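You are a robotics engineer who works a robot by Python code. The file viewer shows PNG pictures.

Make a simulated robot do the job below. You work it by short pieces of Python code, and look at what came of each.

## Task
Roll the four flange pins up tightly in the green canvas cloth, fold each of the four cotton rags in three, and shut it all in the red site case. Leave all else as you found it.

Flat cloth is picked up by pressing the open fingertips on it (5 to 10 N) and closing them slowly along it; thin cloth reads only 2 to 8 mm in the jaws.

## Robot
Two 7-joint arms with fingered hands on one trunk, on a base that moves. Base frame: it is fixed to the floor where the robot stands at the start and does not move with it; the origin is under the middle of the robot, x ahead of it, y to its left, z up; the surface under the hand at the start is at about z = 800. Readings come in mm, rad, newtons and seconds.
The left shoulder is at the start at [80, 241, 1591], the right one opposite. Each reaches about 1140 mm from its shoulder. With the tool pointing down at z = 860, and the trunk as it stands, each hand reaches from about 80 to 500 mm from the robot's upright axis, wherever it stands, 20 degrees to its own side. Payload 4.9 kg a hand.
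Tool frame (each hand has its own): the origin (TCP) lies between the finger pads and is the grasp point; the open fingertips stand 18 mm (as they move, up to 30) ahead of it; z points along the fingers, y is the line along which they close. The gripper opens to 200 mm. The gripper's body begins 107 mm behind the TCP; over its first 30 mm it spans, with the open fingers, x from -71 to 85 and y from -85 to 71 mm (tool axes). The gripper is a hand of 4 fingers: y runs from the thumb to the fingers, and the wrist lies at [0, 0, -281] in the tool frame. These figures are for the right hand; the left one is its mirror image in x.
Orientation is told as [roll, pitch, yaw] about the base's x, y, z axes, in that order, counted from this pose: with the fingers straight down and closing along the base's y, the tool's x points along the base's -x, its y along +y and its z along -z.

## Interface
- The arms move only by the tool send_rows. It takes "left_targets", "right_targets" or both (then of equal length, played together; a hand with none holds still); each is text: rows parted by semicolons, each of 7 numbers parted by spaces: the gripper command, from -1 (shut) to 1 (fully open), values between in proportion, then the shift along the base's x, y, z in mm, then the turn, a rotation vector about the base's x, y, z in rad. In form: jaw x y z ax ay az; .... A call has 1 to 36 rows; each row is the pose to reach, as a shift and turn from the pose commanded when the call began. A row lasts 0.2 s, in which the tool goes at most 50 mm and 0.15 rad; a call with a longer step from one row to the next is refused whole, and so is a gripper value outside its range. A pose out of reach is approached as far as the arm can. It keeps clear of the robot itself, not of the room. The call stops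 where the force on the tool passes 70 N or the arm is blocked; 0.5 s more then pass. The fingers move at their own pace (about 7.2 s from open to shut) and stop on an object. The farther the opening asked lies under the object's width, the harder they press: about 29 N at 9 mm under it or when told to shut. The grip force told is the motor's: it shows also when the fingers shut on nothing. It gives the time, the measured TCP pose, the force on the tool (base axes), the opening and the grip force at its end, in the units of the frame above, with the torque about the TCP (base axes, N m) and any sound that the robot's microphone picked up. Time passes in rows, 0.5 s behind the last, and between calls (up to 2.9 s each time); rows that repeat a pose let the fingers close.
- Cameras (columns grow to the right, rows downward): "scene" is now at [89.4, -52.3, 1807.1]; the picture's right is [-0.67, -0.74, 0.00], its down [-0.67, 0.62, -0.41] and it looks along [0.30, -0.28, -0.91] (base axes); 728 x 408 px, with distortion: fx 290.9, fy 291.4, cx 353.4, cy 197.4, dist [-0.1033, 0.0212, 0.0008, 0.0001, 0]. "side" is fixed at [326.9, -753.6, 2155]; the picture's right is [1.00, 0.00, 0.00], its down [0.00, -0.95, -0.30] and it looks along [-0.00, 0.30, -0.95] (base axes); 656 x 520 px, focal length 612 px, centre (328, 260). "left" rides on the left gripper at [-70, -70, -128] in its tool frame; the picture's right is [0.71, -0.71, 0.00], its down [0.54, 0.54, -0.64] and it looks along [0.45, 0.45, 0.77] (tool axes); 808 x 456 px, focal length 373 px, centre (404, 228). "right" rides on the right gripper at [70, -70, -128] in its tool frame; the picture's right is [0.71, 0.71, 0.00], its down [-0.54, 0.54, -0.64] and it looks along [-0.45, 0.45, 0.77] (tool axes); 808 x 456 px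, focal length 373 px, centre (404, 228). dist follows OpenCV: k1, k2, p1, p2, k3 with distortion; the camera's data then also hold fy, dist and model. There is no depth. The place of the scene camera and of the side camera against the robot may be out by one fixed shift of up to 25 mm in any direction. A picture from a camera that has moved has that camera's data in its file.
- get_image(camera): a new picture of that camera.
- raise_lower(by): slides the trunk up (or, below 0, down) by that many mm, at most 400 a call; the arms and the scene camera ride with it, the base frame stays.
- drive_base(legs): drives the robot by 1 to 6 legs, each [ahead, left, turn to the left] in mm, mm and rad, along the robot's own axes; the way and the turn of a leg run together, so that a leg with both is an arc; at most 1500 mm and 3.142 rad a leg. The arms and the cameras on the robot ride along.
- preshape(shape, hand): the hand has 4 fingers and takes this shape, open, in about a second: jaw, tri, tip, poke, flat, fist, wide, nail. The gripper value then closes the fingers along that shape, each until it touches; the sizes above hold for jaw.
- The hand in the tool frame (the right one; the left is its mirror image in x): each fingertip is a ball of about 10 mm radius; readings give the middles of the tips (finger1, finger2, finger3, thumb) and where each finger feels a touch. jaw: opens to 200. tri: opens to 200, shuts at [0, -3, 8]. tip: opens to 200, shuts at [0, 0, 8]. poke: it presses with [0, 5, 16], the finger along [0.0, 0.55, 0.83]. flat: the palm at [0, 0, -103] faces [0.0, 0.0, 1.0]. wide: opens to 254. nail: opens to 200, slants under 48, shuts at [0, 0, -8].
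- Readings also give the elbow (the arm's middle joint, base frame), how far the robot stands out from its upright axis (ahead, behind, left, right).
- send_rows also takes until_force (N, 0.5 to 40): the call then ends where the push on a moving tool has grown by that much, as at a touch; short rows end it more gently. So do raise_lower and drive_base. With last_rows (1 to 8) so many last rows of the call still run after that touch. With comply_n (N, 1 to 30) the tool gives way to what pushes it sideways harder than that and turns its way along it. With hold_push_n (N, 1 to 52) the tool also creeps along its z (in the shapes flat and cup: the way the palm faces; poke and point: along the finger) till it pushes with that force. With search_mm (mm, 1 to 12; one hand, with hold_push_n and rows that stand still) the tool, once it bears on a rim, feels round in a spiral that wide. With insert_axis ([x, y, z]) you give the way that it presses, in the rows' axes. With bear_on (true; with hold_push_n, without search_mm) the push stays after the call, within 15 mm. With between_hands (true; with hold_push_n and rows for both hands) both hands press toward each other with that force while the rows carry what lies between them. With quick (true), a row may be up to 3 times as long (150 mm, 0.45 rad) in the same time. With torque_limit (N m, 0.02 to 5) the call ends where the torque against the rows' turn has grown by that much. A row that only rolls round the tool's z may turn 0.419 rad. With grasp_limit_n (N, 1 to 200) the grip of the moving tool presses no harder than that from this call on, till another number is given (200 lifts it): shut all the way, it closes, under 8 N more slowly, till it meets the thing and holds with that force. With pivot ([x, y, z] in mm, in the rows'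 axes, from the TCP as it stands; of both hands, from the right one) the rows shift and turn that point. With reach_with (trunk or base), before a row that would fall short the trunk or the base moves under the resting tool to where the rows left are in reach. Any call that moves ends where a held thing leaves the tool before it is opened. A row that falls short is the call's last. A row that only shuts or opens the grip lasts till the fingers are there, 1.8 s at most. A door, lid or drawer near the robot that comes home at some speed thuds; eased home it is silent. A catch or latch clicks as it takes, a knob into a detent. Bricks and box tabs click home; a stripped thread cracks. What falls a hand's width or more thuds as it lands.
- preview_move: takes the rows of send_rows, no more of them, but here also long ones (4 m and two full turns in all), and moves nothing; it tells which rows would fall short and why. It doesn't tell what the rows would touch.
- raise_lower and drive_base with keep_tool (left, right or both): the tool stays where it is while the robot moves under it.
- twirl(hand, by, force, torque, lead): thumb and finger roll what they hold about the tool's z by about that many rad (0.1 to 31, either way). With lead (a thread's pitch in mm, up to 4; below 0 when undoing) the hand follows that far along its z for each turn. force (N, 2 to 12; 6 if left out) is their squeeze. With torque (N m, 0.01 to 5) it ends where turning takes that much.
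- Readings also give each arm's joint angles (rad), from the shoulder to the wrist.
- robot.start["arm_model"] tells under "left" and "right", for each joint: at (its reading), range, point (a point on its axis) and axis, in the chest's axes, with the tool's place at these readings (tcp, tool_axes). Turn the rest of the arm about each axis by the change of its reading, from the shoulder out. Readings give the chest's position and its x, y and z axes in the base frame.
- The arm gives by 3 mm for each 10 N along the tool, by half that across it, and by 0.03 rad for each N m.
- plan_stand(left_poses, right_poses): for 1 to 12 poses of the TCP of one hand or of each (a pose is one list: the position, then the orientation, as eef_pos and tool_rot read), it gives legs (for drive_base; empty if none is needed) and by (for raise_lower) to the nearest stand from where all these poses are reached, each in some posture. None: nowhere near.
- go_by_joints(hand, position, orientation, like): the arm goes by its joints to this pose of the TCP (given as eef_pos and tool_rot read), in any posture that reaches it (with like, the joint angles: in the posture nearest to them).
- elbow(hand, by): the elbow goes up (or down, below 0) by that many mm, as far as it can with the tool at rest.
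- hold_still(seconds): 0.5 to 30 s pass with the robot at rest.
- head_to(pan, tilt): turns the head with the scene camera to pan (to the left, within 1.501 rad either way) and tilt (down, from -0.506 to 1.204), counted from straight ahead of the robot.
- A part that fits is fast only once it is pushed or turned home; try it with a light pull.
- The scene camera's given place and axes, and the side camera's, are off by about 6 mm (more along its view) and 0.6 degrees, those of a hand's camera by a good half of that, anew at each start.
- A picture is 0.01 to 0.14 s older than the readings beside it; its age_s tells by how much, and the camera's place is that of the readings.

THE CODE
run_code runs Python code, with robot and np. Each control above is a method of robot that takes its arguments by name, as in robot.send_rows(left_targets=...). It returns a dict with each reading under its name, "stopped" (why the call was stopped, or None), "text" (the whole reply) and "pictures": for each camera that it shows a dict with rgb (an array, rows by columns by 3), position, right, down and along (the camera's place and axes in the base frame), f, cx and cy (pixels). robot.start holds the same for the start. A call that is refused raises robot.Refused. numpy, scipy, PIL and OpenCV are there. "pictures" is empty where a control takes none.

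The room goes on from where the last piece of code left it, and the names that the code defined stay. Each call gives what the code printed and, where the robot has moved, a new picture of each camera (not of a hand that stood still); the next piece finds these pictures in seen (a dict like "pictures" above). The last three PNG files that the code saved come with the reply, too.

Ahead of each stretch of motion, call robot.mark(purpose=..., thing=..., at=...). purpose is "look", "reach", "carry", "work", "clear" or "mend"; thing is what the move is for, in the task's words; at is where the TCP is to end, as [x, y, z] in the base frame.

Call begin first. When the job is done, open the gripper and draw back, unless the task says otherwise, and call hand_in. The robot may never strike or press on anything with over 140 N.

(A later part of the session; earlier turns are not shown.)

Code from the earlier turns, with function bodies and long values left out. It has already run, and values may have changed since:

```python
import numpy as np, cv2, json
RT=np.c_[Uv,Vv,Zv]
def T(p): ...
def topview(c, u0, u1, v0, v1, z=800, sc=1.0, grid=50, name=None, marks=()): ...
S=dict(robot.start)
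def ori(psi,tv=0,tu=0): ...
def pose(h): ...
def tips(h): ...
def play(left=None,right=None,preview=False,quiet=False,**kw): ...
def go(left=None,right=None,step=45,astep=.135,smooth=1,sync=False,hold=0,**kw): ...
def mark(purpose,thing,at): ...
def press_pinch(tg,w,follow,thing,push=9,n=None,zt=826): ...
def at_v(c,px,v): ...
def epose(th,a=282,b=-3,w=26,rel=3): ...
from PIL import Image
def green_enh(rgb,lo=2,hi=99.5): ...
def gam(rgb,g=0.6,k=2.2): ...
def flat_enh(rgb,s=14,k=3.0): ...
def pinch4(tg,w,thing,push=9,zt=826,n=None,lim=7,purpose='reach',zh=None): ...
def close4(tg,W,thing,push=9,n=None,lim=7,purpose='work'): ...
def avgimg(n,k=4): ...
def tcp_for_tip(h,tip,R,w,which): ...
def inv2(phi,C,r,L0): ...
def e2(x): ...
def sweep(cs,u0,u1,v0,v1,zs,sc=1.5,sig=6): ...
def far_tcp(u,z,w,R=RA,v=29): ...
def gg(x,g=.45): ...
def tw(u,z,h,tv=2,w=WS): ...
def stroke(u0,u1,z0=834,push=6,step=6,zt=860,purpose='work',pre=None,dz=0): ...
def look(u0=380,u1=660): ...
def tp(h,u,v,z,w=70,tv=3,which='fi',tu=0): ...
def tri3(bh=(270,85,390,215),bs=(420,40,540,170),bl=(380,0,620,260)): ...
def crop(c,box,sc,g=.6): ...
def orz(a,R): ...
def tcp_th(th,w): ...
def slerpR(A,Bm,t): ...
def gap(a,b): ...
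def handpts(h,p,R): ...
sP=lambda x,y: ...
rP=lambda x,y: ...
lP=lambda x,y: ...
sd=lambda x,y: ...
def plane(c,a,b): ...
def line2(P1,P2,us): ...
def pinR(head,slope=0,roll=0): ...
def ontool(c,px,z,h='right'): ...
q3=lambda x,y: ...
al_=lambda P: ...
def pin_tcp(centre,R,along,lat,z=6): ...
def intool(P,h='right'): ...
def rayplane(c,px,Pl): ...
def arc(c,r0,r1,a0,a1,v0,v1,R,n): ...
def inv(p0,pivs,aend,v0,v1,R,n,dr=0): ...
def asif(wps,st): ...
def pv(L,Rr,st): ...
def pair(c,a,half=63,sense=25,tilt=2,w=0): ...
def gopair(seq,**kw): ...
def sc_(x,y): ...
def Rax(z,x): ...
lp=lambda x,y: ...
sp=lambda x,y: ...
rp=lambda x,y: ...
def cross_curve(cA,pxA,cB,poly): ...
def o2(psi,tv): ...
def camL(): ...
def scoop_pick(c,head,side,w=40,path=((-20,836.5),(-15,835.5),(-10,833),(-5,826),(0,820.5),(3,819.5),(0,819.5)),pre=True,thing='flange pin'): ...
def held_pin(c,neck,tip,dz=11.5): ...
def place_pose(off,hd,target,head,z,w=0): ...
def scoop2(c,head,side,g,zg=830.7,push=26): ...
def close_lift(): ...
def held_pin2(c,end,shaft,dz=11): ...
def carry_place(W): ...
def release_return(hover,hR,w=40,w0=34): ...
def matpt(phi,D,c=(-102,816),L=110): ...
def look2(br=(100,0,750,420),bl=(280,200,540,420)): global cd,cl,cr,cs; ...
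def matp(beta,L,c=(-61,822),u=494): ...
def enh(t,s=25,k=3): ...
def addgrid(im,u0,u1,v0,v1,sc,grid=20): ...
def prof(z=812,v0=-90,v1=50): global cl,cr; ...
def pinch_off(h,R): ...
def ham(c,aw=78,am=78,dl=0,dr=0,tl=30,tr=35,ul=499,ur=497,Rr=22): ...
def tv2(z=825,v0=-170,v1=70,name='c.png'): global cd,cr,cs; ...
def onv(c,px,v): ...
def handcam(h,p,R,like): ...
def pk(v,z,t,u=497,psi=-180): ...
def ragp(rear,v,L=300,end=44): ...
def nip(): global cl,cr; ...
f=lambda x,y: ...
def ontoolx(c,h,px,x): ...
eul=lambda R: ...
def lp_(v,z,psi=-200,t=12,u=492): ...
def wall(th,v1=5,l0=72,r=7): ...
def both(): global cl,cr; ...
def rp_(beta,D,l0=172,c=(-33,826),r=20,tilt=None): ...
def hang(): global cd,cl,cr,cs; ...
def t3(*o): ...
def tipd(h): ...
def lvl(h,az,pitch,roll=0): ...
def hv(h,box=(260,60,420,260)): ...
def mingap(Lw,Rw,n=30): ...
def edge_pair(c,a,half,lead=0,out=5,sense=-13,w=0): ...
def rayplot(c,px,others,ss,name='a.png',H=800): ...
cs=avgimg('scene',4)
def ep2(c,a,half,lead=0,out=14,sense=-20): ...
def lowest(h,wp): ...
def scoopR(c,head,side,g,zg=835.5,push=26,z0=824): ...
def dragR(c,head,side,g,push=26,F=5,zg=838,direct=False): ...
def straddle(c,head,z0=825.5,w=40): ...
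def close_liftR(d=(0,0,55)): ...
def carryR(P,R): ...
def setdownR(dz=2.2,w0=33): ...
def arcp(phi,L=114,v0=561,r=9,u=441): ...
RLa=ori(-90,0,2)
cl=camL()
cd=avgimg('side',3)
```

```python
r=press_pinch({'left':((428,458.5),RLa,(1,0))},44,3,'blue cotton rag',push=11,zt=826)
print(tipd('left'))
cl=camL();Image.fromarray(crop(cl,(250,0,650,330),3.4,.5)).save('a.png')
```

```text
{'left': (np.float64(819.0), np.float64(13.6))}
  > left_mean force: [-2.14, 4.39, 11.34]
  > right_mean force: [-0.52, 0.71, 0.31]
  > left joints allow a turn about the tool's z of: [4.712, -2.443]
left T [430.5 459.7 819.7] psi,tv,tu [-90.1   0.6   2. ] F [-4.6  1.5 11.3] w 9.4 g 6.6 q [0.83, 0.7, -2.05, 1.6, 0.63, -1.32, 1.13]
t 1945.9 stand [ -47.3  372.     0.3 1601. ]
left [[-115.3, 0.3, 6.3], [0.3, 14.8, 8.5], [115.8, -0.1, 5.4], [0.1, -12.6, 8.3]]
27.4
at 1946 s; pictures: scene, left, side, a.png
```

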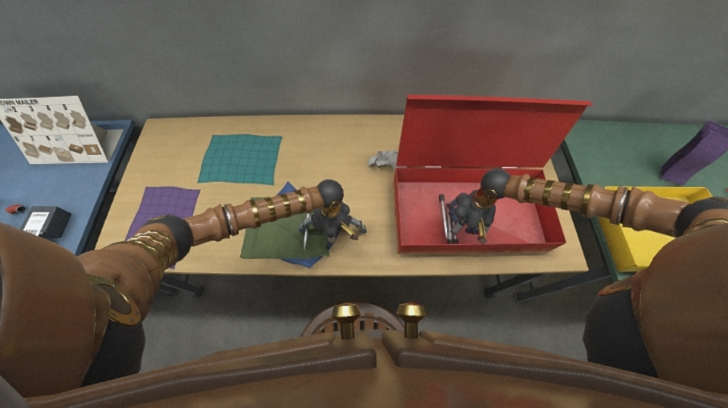

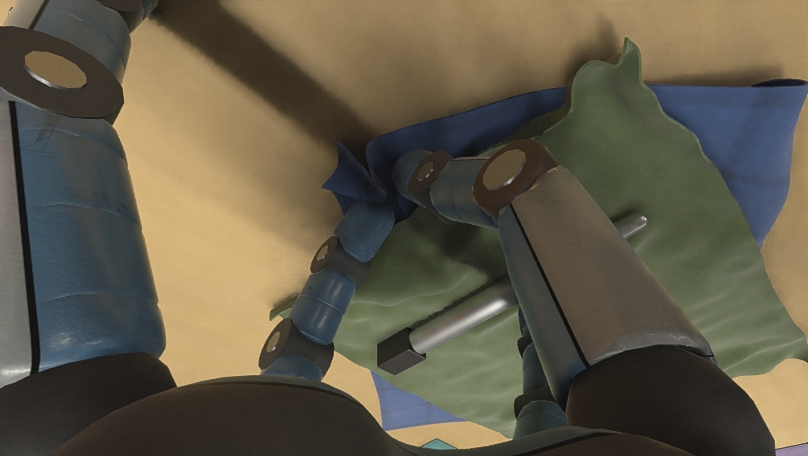

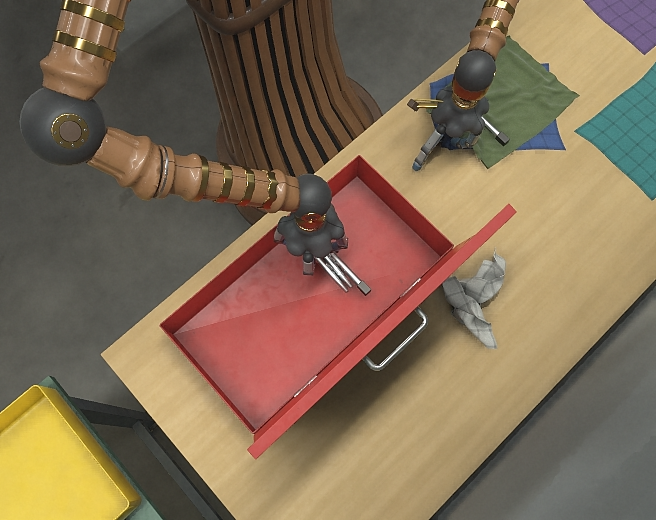

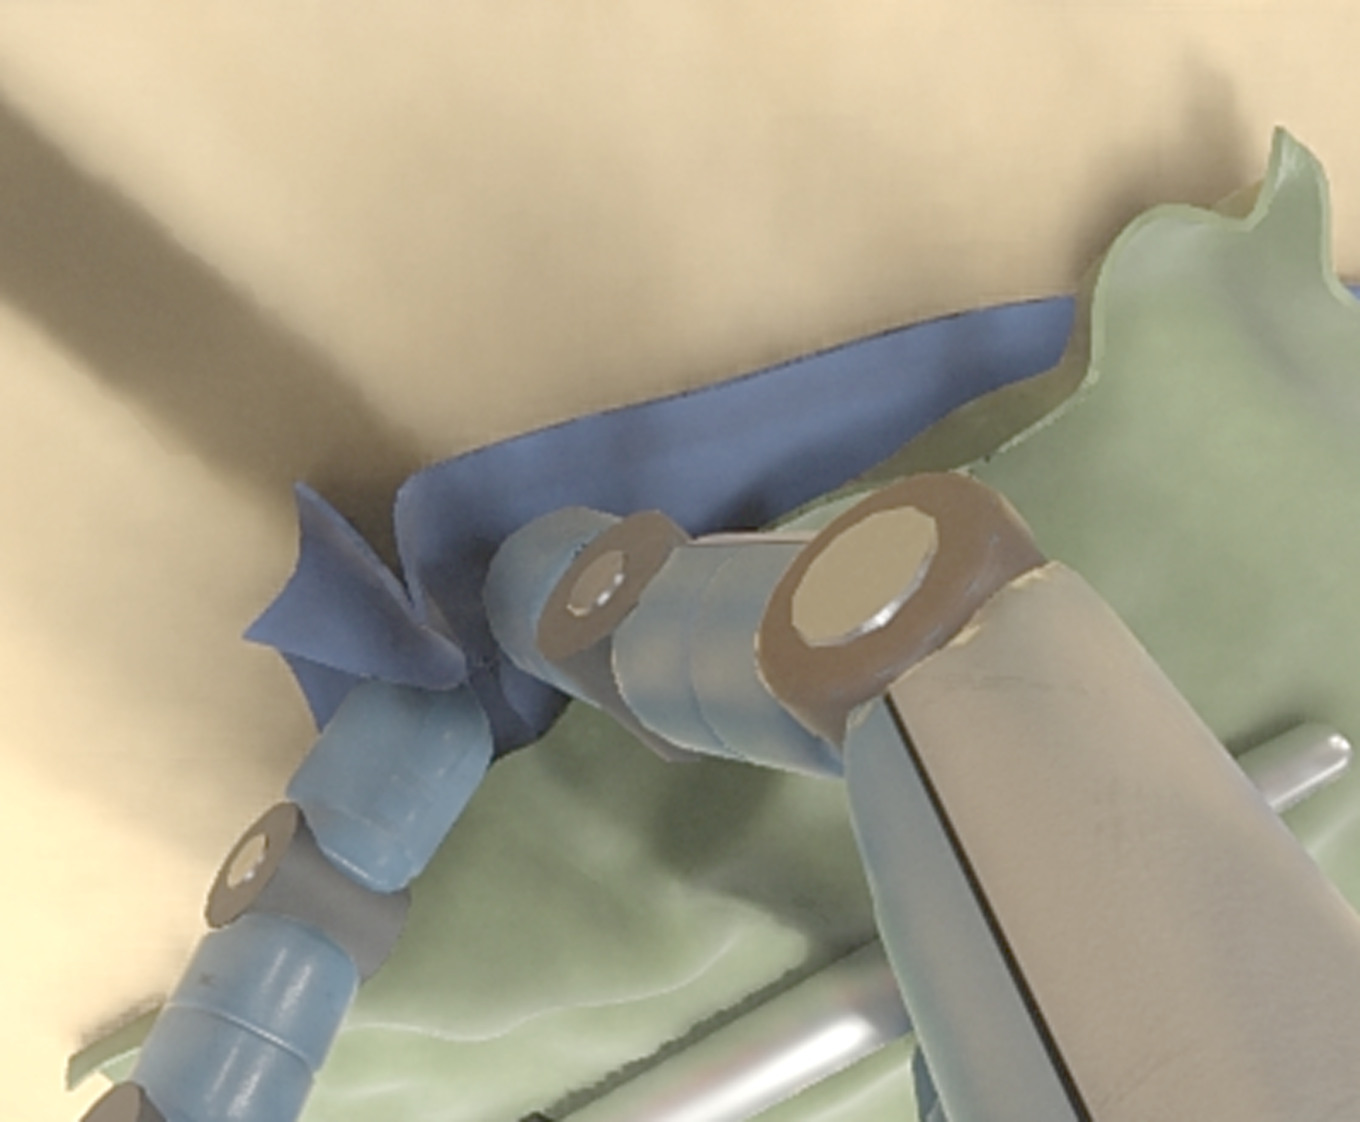

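```python
p=T(pose('left')[0])
r=play(left=[(p,RLa,0)]*7,hold_push_n=7,grasp_limit_n=11,quiet=True);print(tipd('left'))
cd=avgimg('side',3);cl=camL()
Image.fromarray(np.hstack([gg(topview(c,300,600,400,640,z=806,sc=3,grid=10),.55) for c in (cl,cd)])).save('b.png')
```

```text
27.4
at 1950 s; pictures: scene, side, b.png
```

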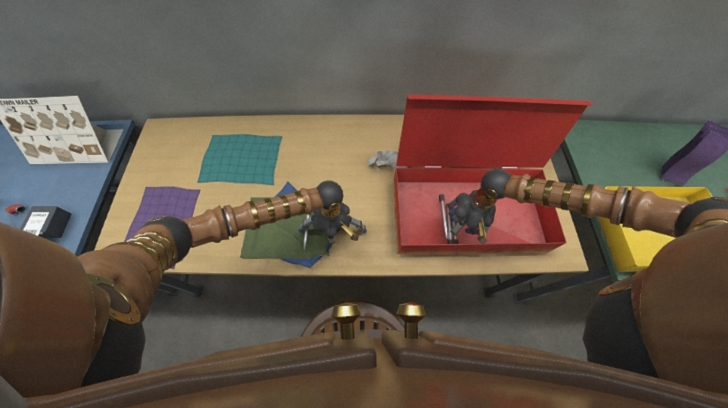

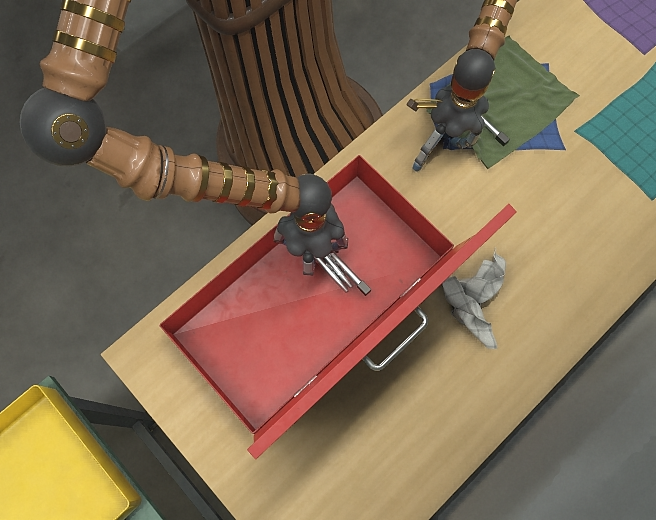

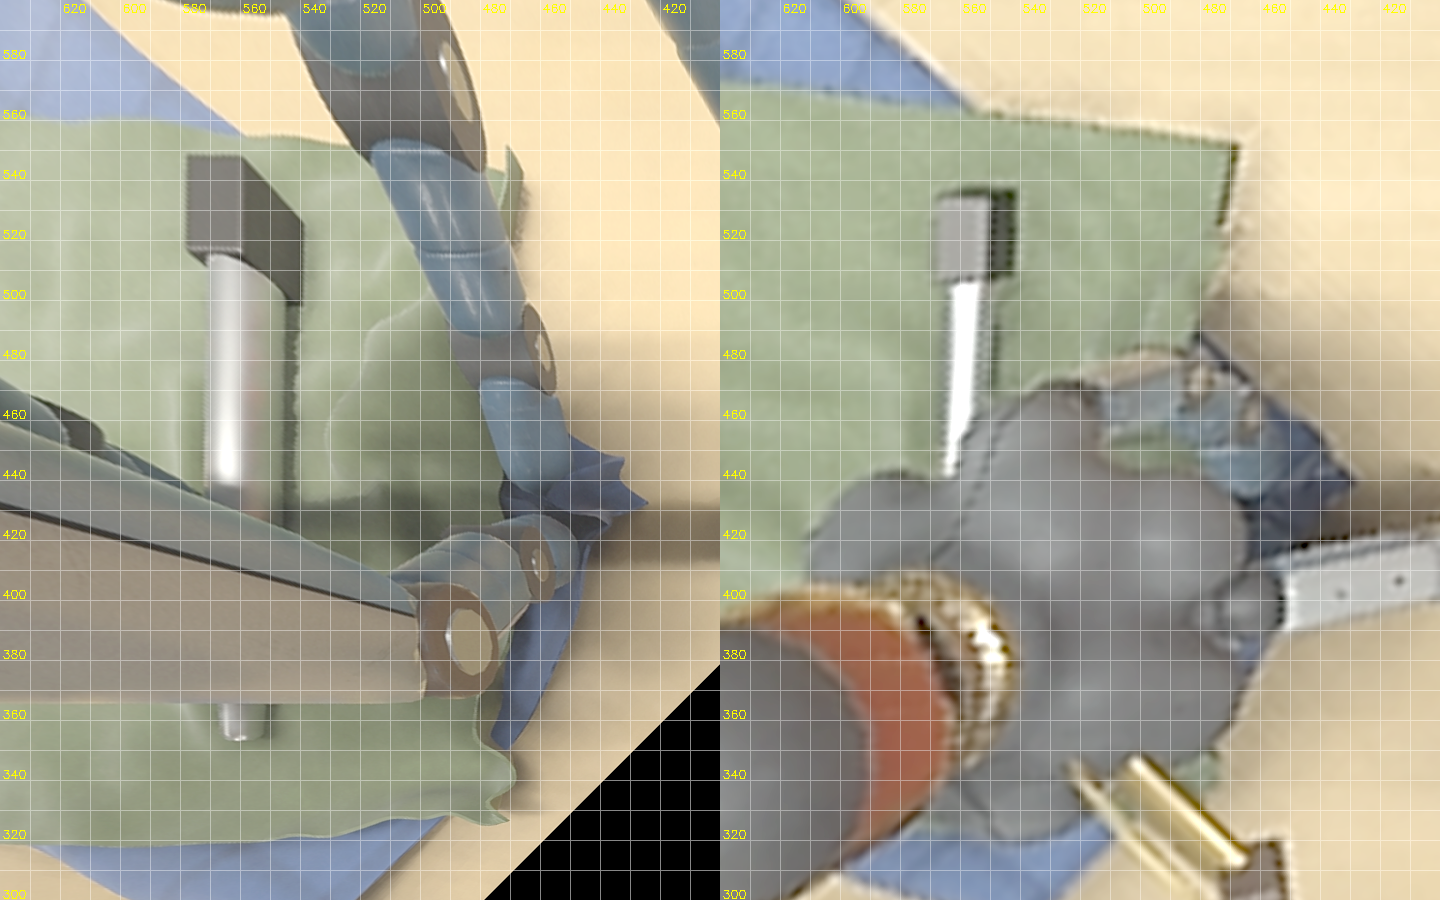

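```python
A=lambda a:arcp(a,L=97,v0=555,u=431+a/18)
mark('work','green canvas cloth',A(80))
r=go(left=[(A(a),RLa,0) for a in (8,20,35,50,65,80)],step=9,grasp_limit_n=16)
print(tipd('left'))
hang();Image.fromarray(np.hstack([crop(cd,(410,30,560,180),6,.5),crop(cs,(260,165,360,275),8.18,.5)[:900]])).save('b.png')
```

```text
> left joints allow a turn about the tool's z of: [4.712, -2.618]
left T [435.8 531.6 904.8] psi,tv,tu [-90.3  -0.2   1.8] F [-0.   1.3 -2. ] w 9.0 g 15.9 q [1.02, 0.85, -2.09, 1.86, 0.7, -1.42, 1.1]
t 1953.7 stand [ -47.3  372.     0.3 1601.3]
20.4
at 1954 s; pictures: scene, left, side, b.png
```

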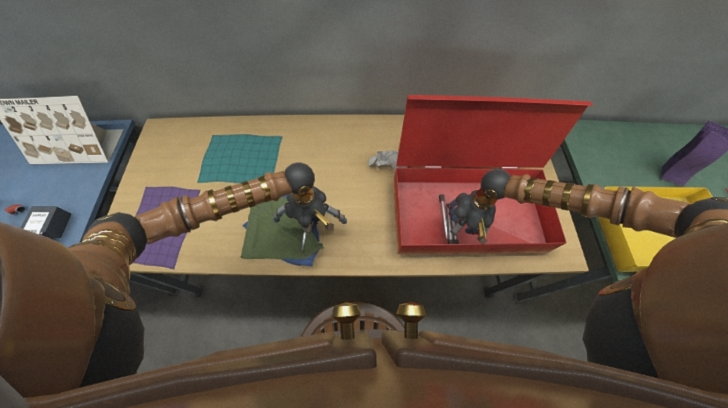

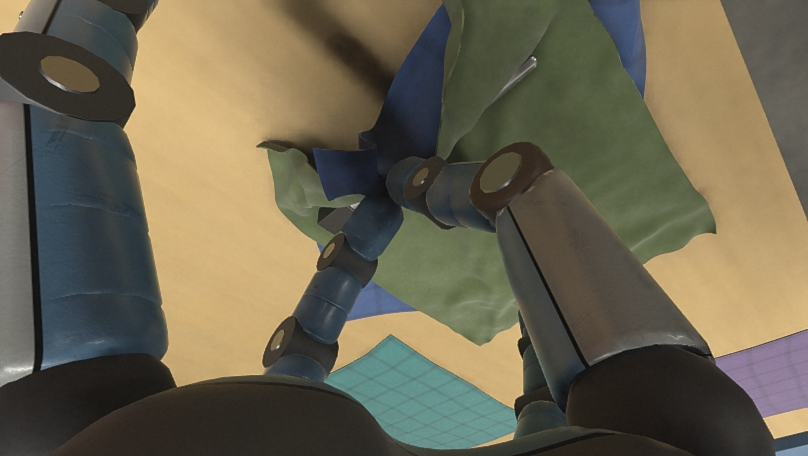

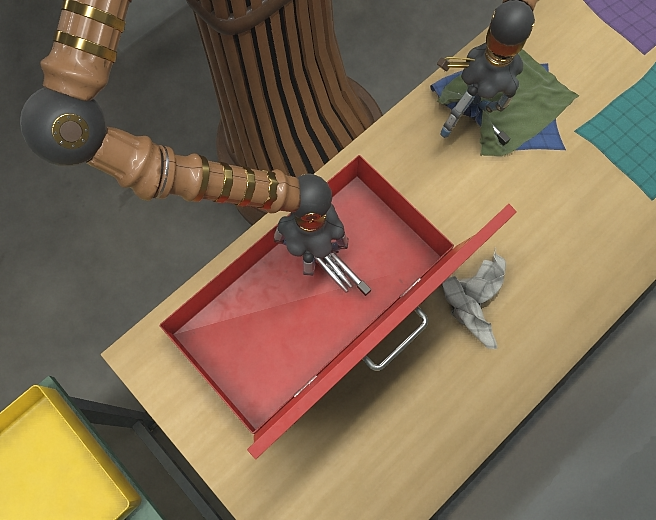

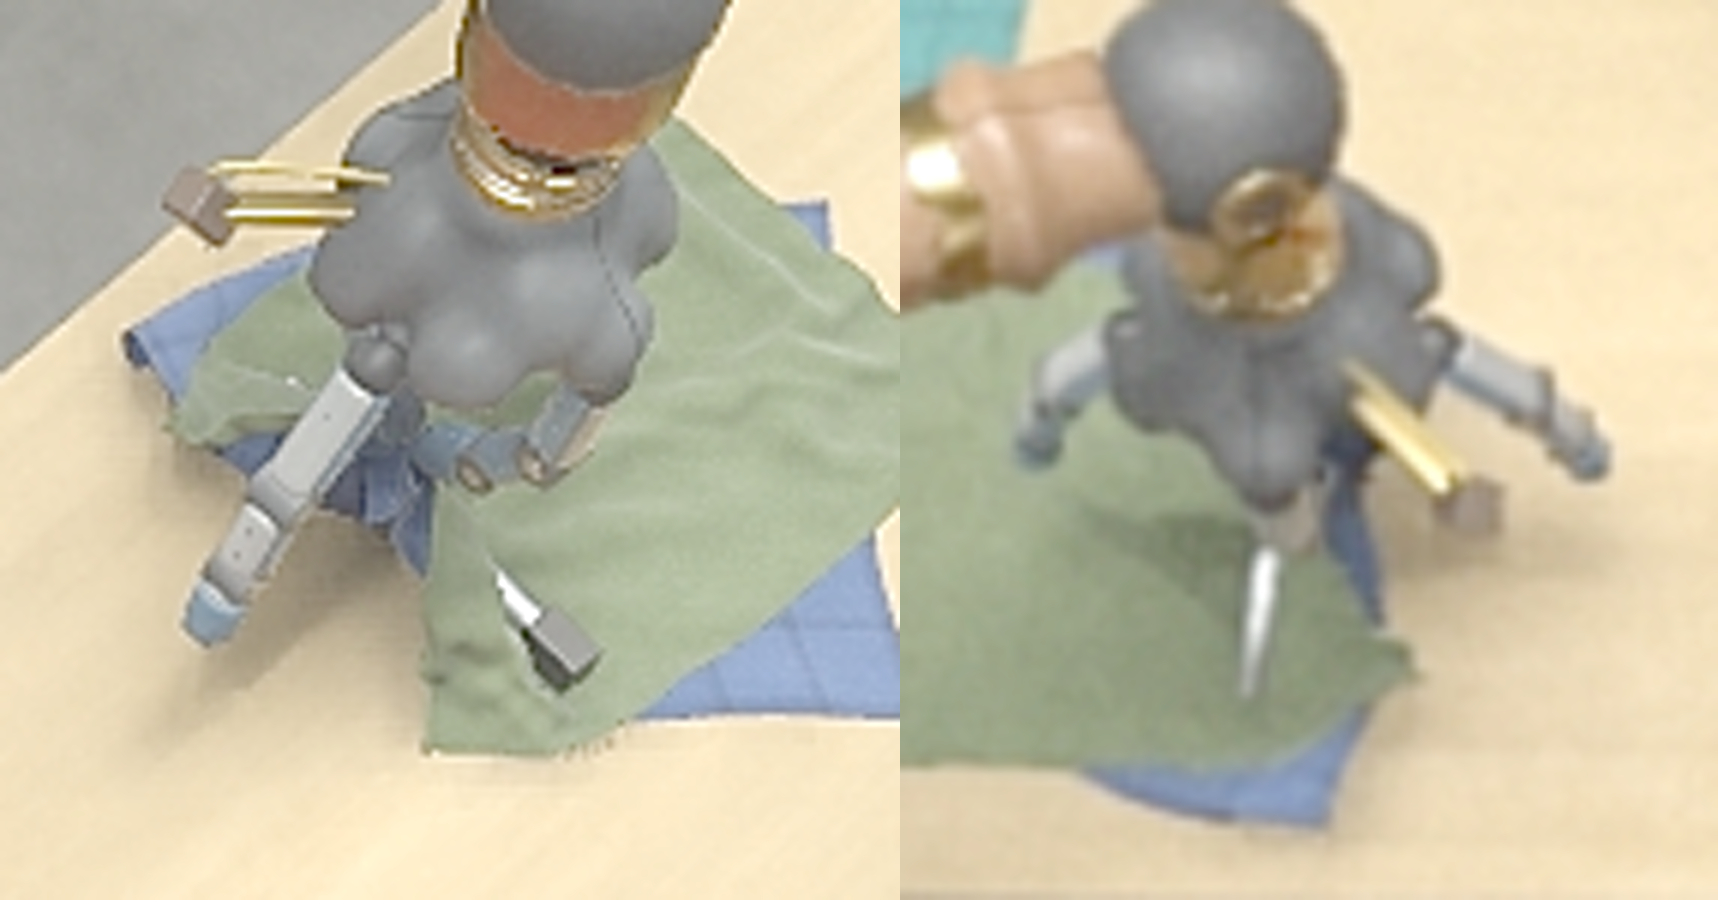

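```python
mark('work','green canvas cloth',A(158))
r=go(left=[(A(a),RLa,0) for a in (95,110,125,140,158)],step=9,grasp_limit_n=16)
print(tipd('left'))
hang();Image.fromarray(np.hstack([crop(cd,(410,30,560,180),6,.5),crop(cs,(250,165,350,275),8.18,.5)[:900]])).save('b.png')
```

```text
> left joints allow a turn about the tool's z of: [4.538, -2.618]
left T [440.  618.8 860.8] psi,tv,tu [-89.8  -0.1   1.9] F [-0.8  0.   0. ] w 9.0 g 15.7 q [1.16, 0.9, -2.18, 1.76, 0.72, -1.27, 0.97]
t 1956.8 stand [ -47.3  372.     0.3 1600.1]
20.4
at 1957 s; pictures: scene, left, side, b.png
```

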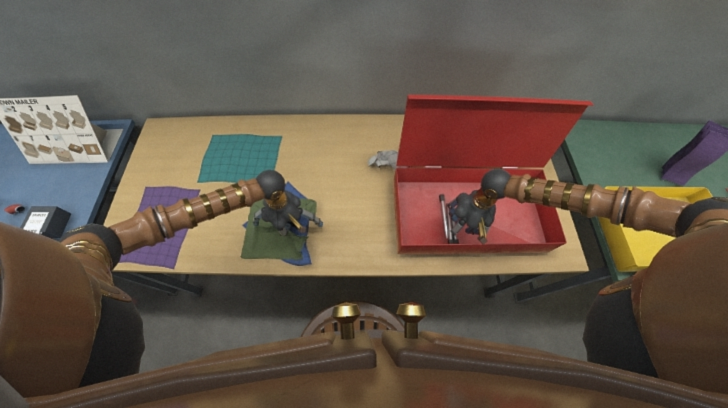

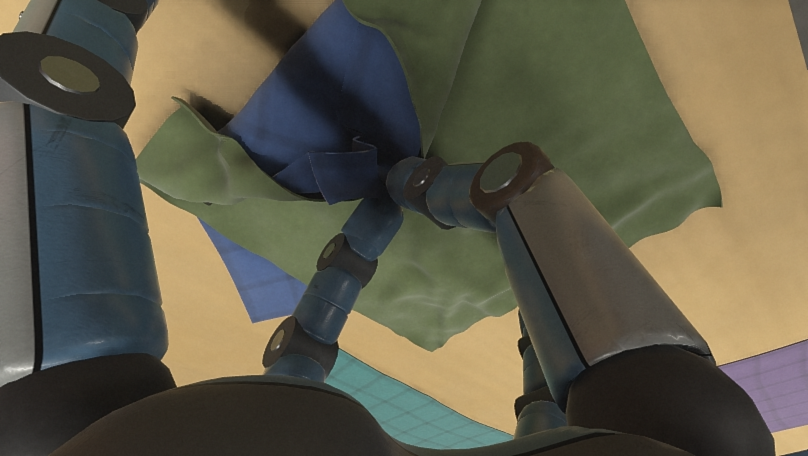

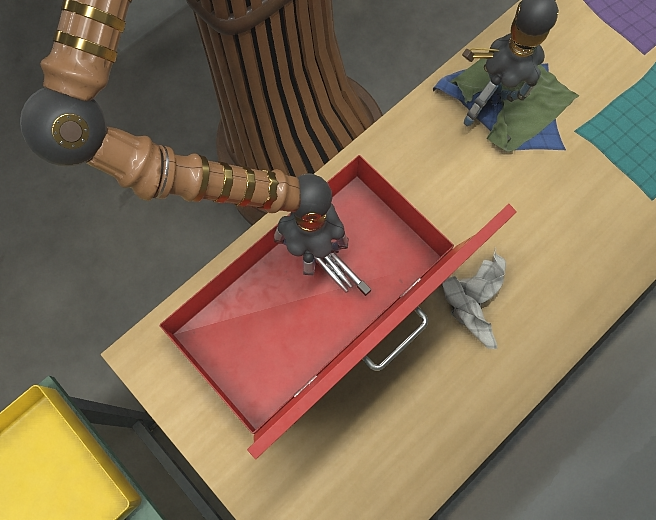

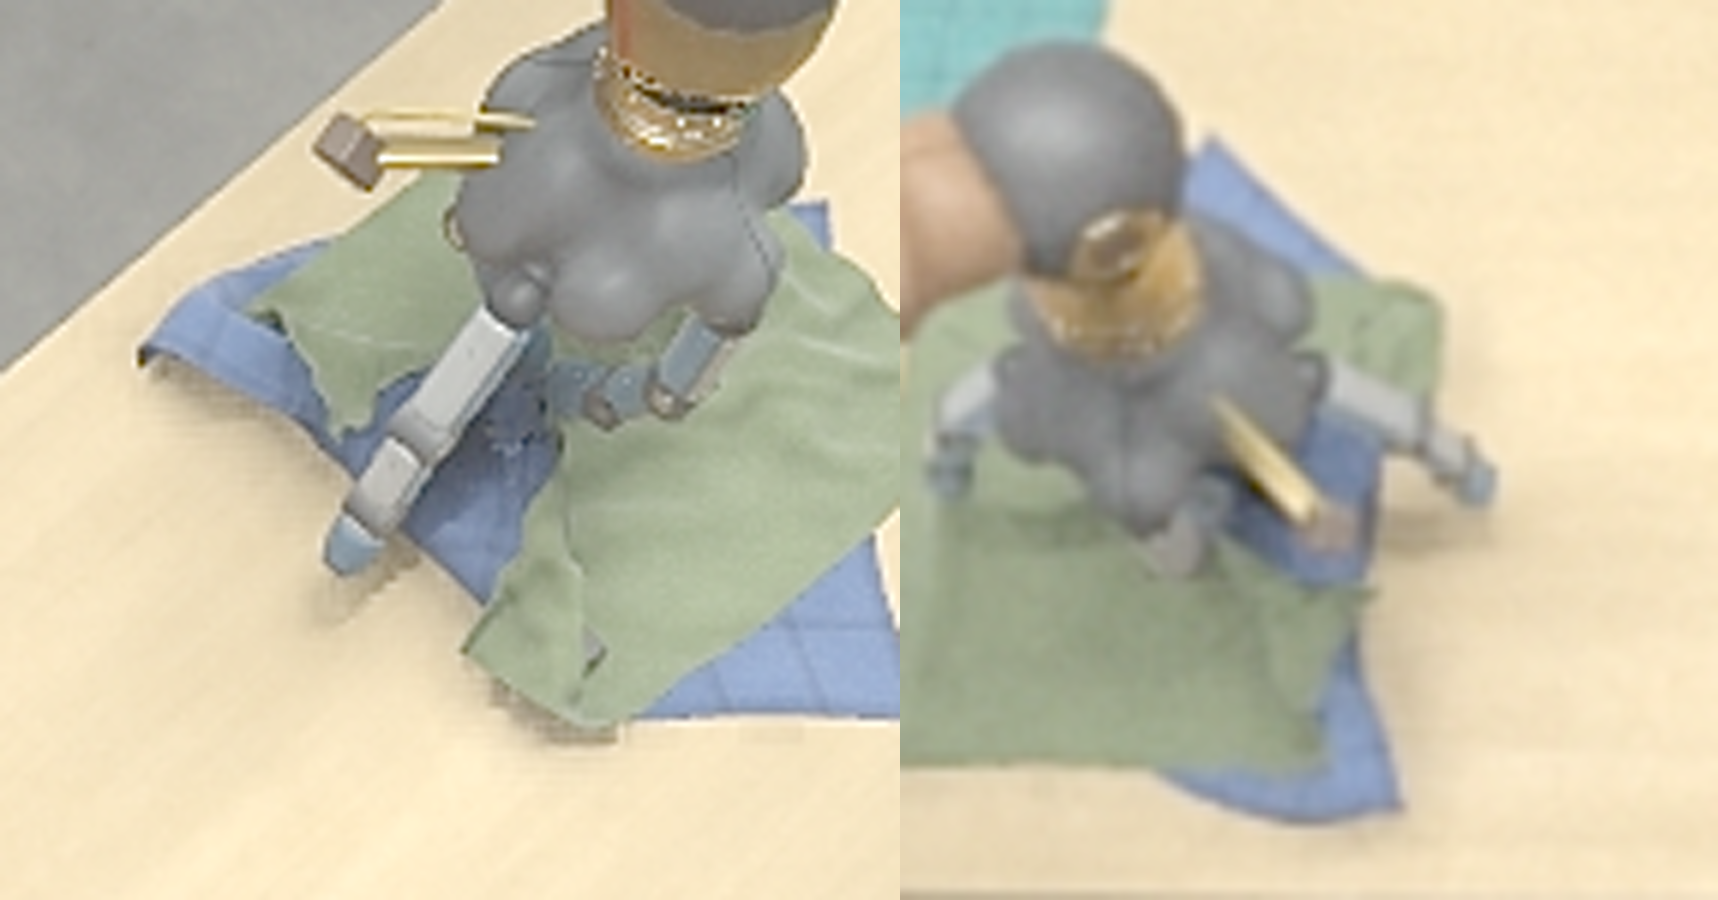

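```python
cl=camL();cd=avgimg('side',4);cs=avgimg('scene',4)
t3((cl,(173,98)),(cd,(487.2,139.2)));t3((cs,(308,237.5)),(cd,(466.2,103.3)));t3((cl,(140,180)),(cd,(507,150.5)))
Image.fromarray(np.hstack([gg(topview(c,280,620,480,680,z=822,sc=3,grid=20),.55) for c in (cl,cd,cs)])).save('b.png')
```

```text
[496. 524. 806.] [2.9, 2.9]
[398. 546. 829.] [3.0, 3.0]
[552. 532. 811.] [3.6, 3.6]
at 1957 s; pictures: b.png
```

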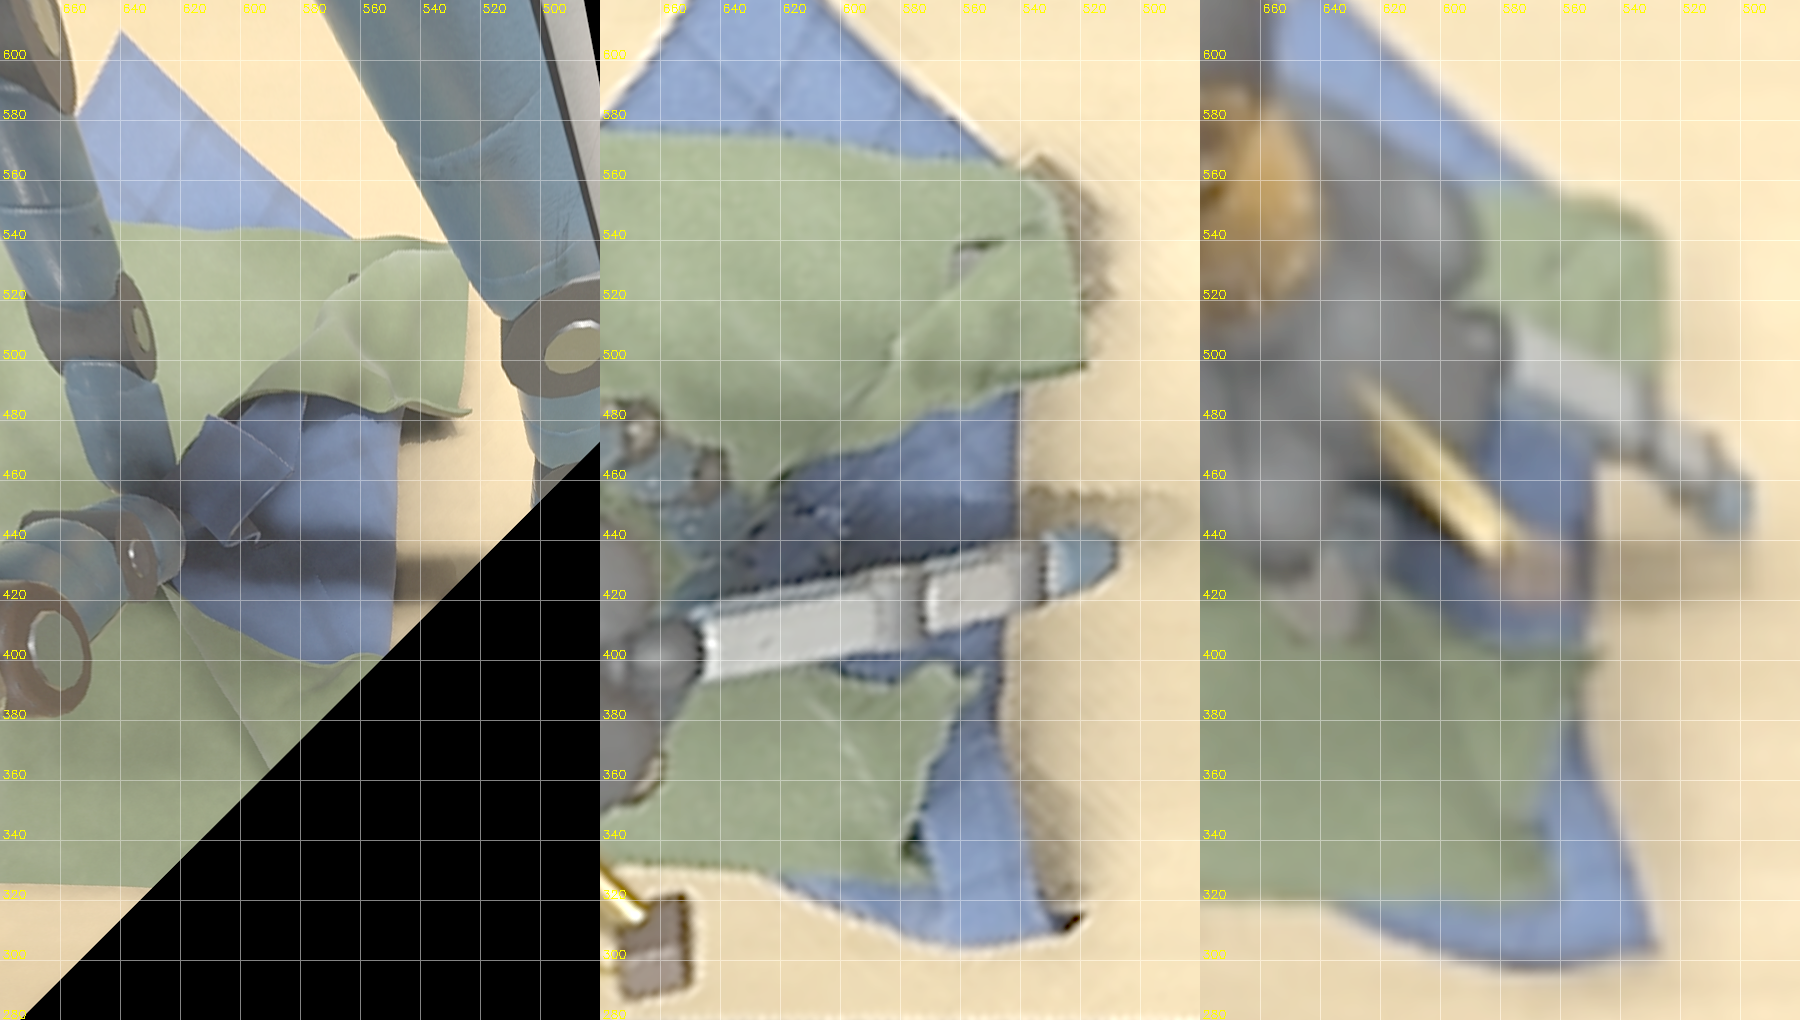

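```python
def spare(b,q,h='left',i=0):
    "pose with spare fingertip i at b and the TCP toward q"
    t=np.array(S[h+'_fingertips'][i],float);L=np.linalg.norm(t);b=np.array(b,float);d=b-np.array(q,float);d/=np.linalg.norm(d)
    dn=np.array([0,0,-1.]);e2=dn-d*(dn@d);e2/=np.linalg.norm(e2);Wm=np.c_[d,e2,np.cross(d,e2)]
    a=t/L;z=np.array([0,0,1.]);a2=z-a*(z@a);a2/=np.linalg.norm(a2);Tm=np.c_[a,a2,np.cross(a,a2)]
    return (b-d*L,RT@Wm@Tm.T,0)
print(S['left_fingertips'])
st=[((466,512,832),(424,622,850)),((482,526,813),(412,620,840)),((506,527,813),(425,611,840)),((521,532,826),(432,611,845)),((532,548,838),(432,613,848)),((545,572,837),(434,616,848)),((556,595,822),(440,618,845)),((567,626,817),(448,620,843)),((566,636,848),(445,620,850))]
W=[spare(*s) for s in st]
for w in W: print(w[0].round(),eul(w[1]) if False else '',lowest('left',w))
go(left=W,preview=True)
```

```text
[[-114.3, -0.3, 7.2], [2.0, 9.9, 4.9], [115.8, -0.1, 5.4], [0.2, -10.4, 5.4]]
[426. 618. 849.]  [832, 845, 854, 844]
[415. 616. 839.]  [813, 834, 852, 833]
[429. 607. 839.]  [813, 834, 852, 834]
[436. 607. 844.]  [826, 839, 850, 839]
[436. 610. 848.]  [838, 843, 845, 842]
[439. 614. 848.]  [837, 843, 845, 842]
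[446. 617. 844.]  [822, 839, 853, 839]
[455. 620. 841.]  [817, 837, 854, 836]
[452. 621. 850.]  [848, 845, 839, 844]
every row is in reach
left fingertips at the last pose, as now bent (base frame): [[851.0, 22.0, 848.0], [767.0, 104.0, 845.0], [673.0, 167.0, 839.0], [756.0, 87.0, 844.0]]
at 1957 s; pictures: scene, side
```

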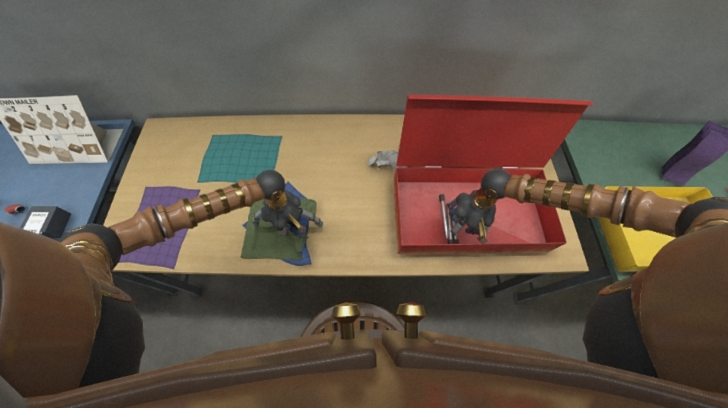

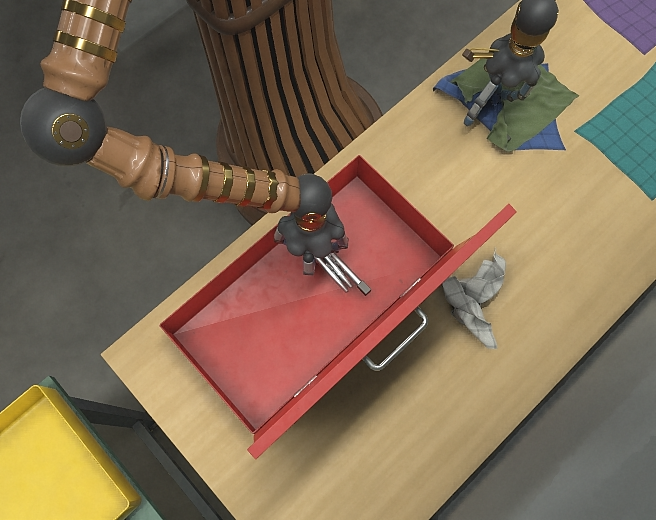

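```python
mark('mend','green canvas cloth',W[4][0])
r=go(left=W[:5],step=7,astep=.055,smooth=0)
cd=avgimg('side',4);cs=avgimg('scene',4)
Image.fromarray(np.hstack([crop(cd,(420,50,560,180),7,.5),crop(cs,(250,165,350,275),8.28,.5)[:910]])).save('b.png')
```

```text
> left joints allow a turn about the tool's z of: [5.411, -1.745]
left T [435.9 609.7 848.3] psi,tv,tu [-32.8   1.2   0.5] F [-1.1  1.7 -1.5] w 9.0 g 16.5 q [1.36, 0.64, -2.07, 1.73, 0.57, -1.43, 1.7]
t 1961.7 stand [ -47.3  372.     0.3 1601. ]
at 1962 s; pictures: scene, left, side, b.png
```

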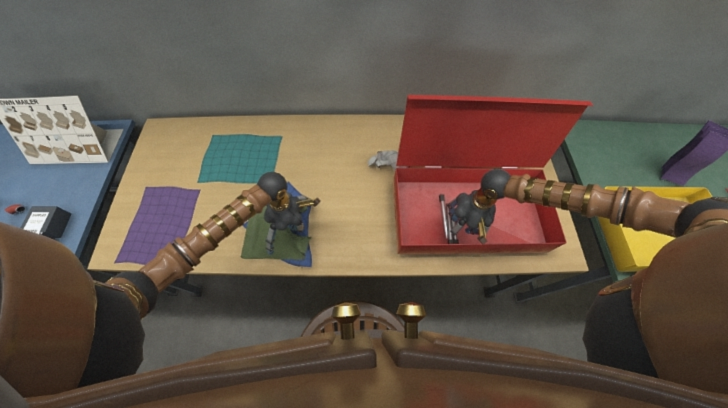

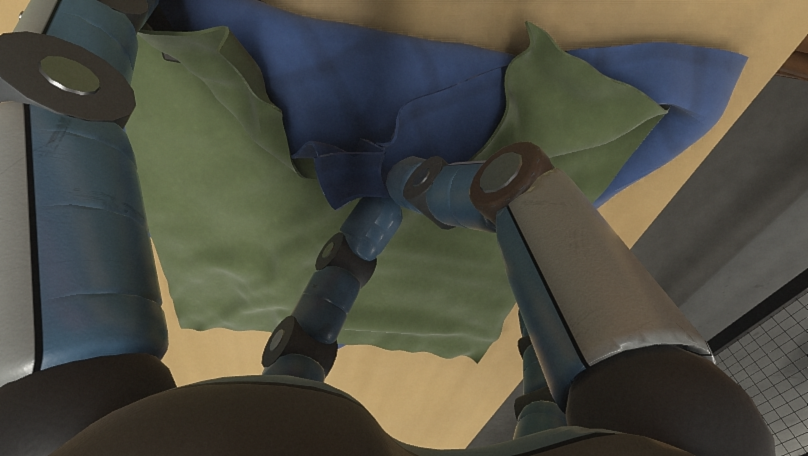

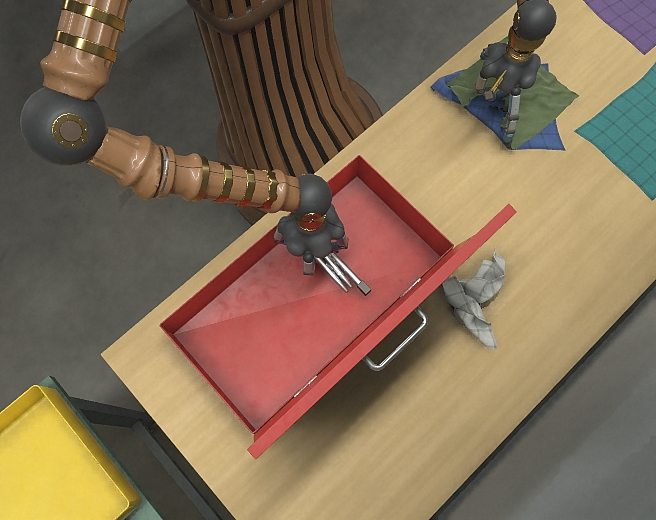

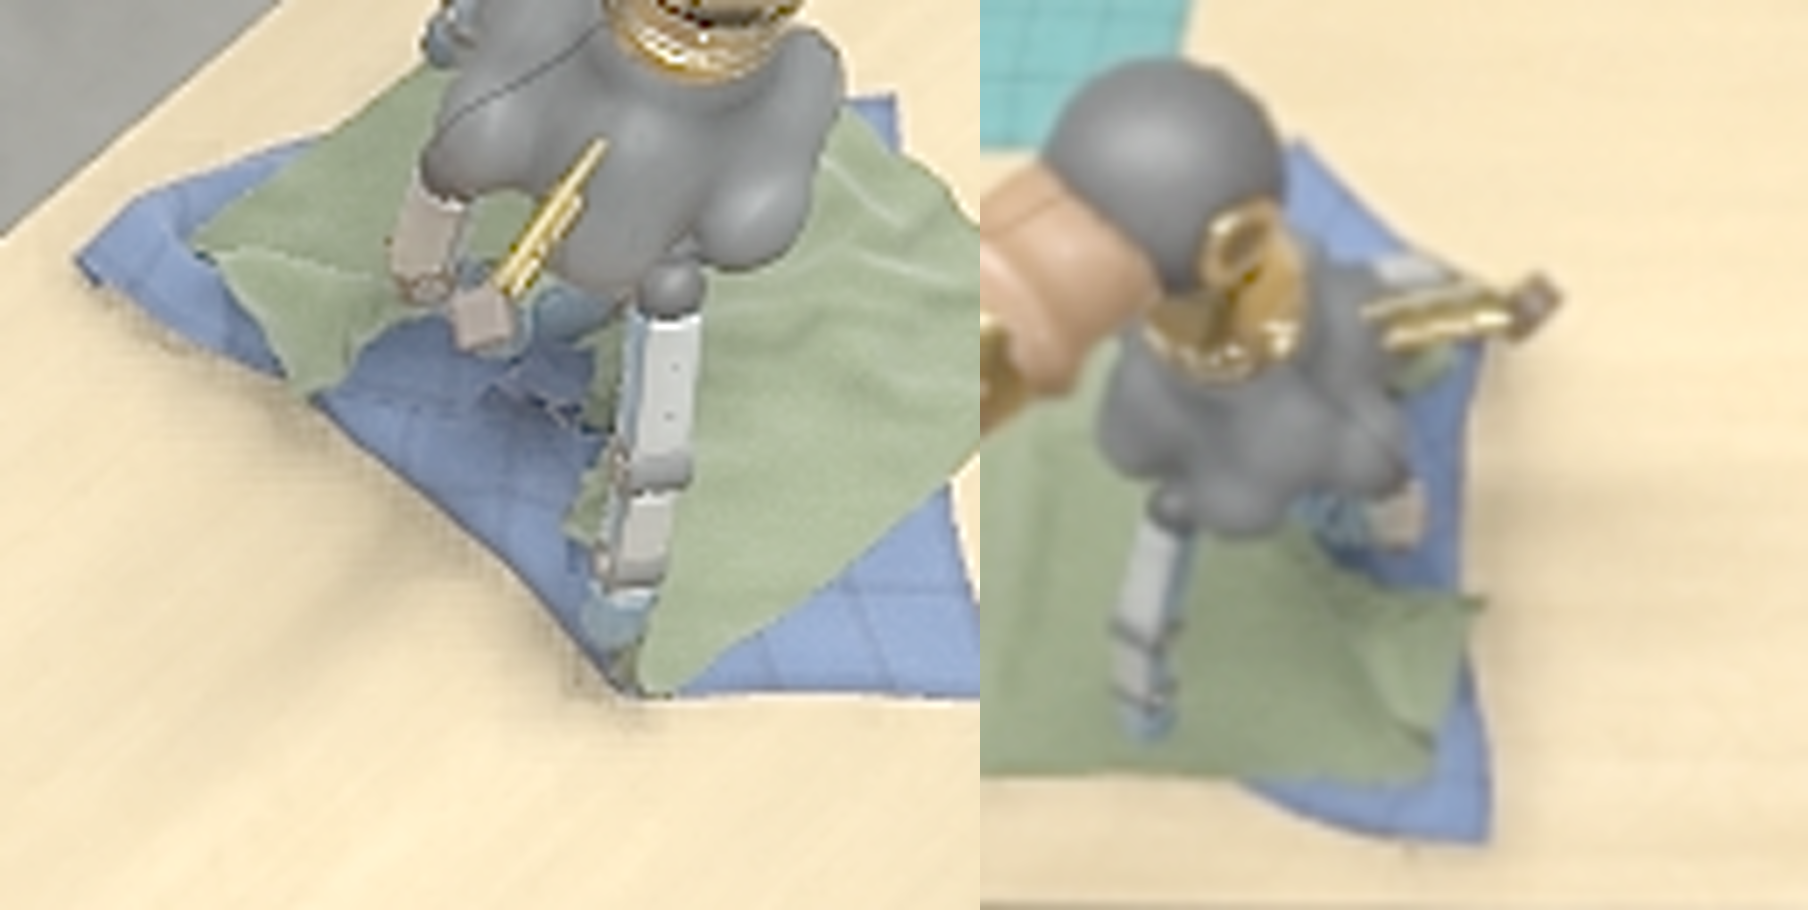

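```python
mark('mend','green canvas cloth',W[-1][0])
r=go(left=W[5:],step=7,astep=.055,smooth=0)
cd=avgimg('side',4);cs=avgimg('scene',4);cl=camL()
Image.fromarray(np.hstack([crop(cd,(420,50,560,180),7,.5),crop(cs,(250,165,350,275),8.28,.5)[:910]])).save('b.png')
Image.fromarray(np.hstack([gg(topview(c,280,620,480,680,z=815,sc=3,grid=20),.55) for c in (cl,cd,cs)])).save('a.png')
```

```text
> left joints allow a turn about the tool's z of: [6.109, -1.047]
left T [452.6 621.5 850.1] psi,tv,tu [ 7.5 -2.2  0.5] F [-0.2  0.8 -0.1] w 9.0 g 16.0 q [1.54, 0.48, -2.03, 1.73, 0.4, -1.47, 2.21]
t 1965.4 stand [ -47.3  372.     0.3 1600.9]
at 1966 s; pictures: scene, left, side, b.png, a.png
```

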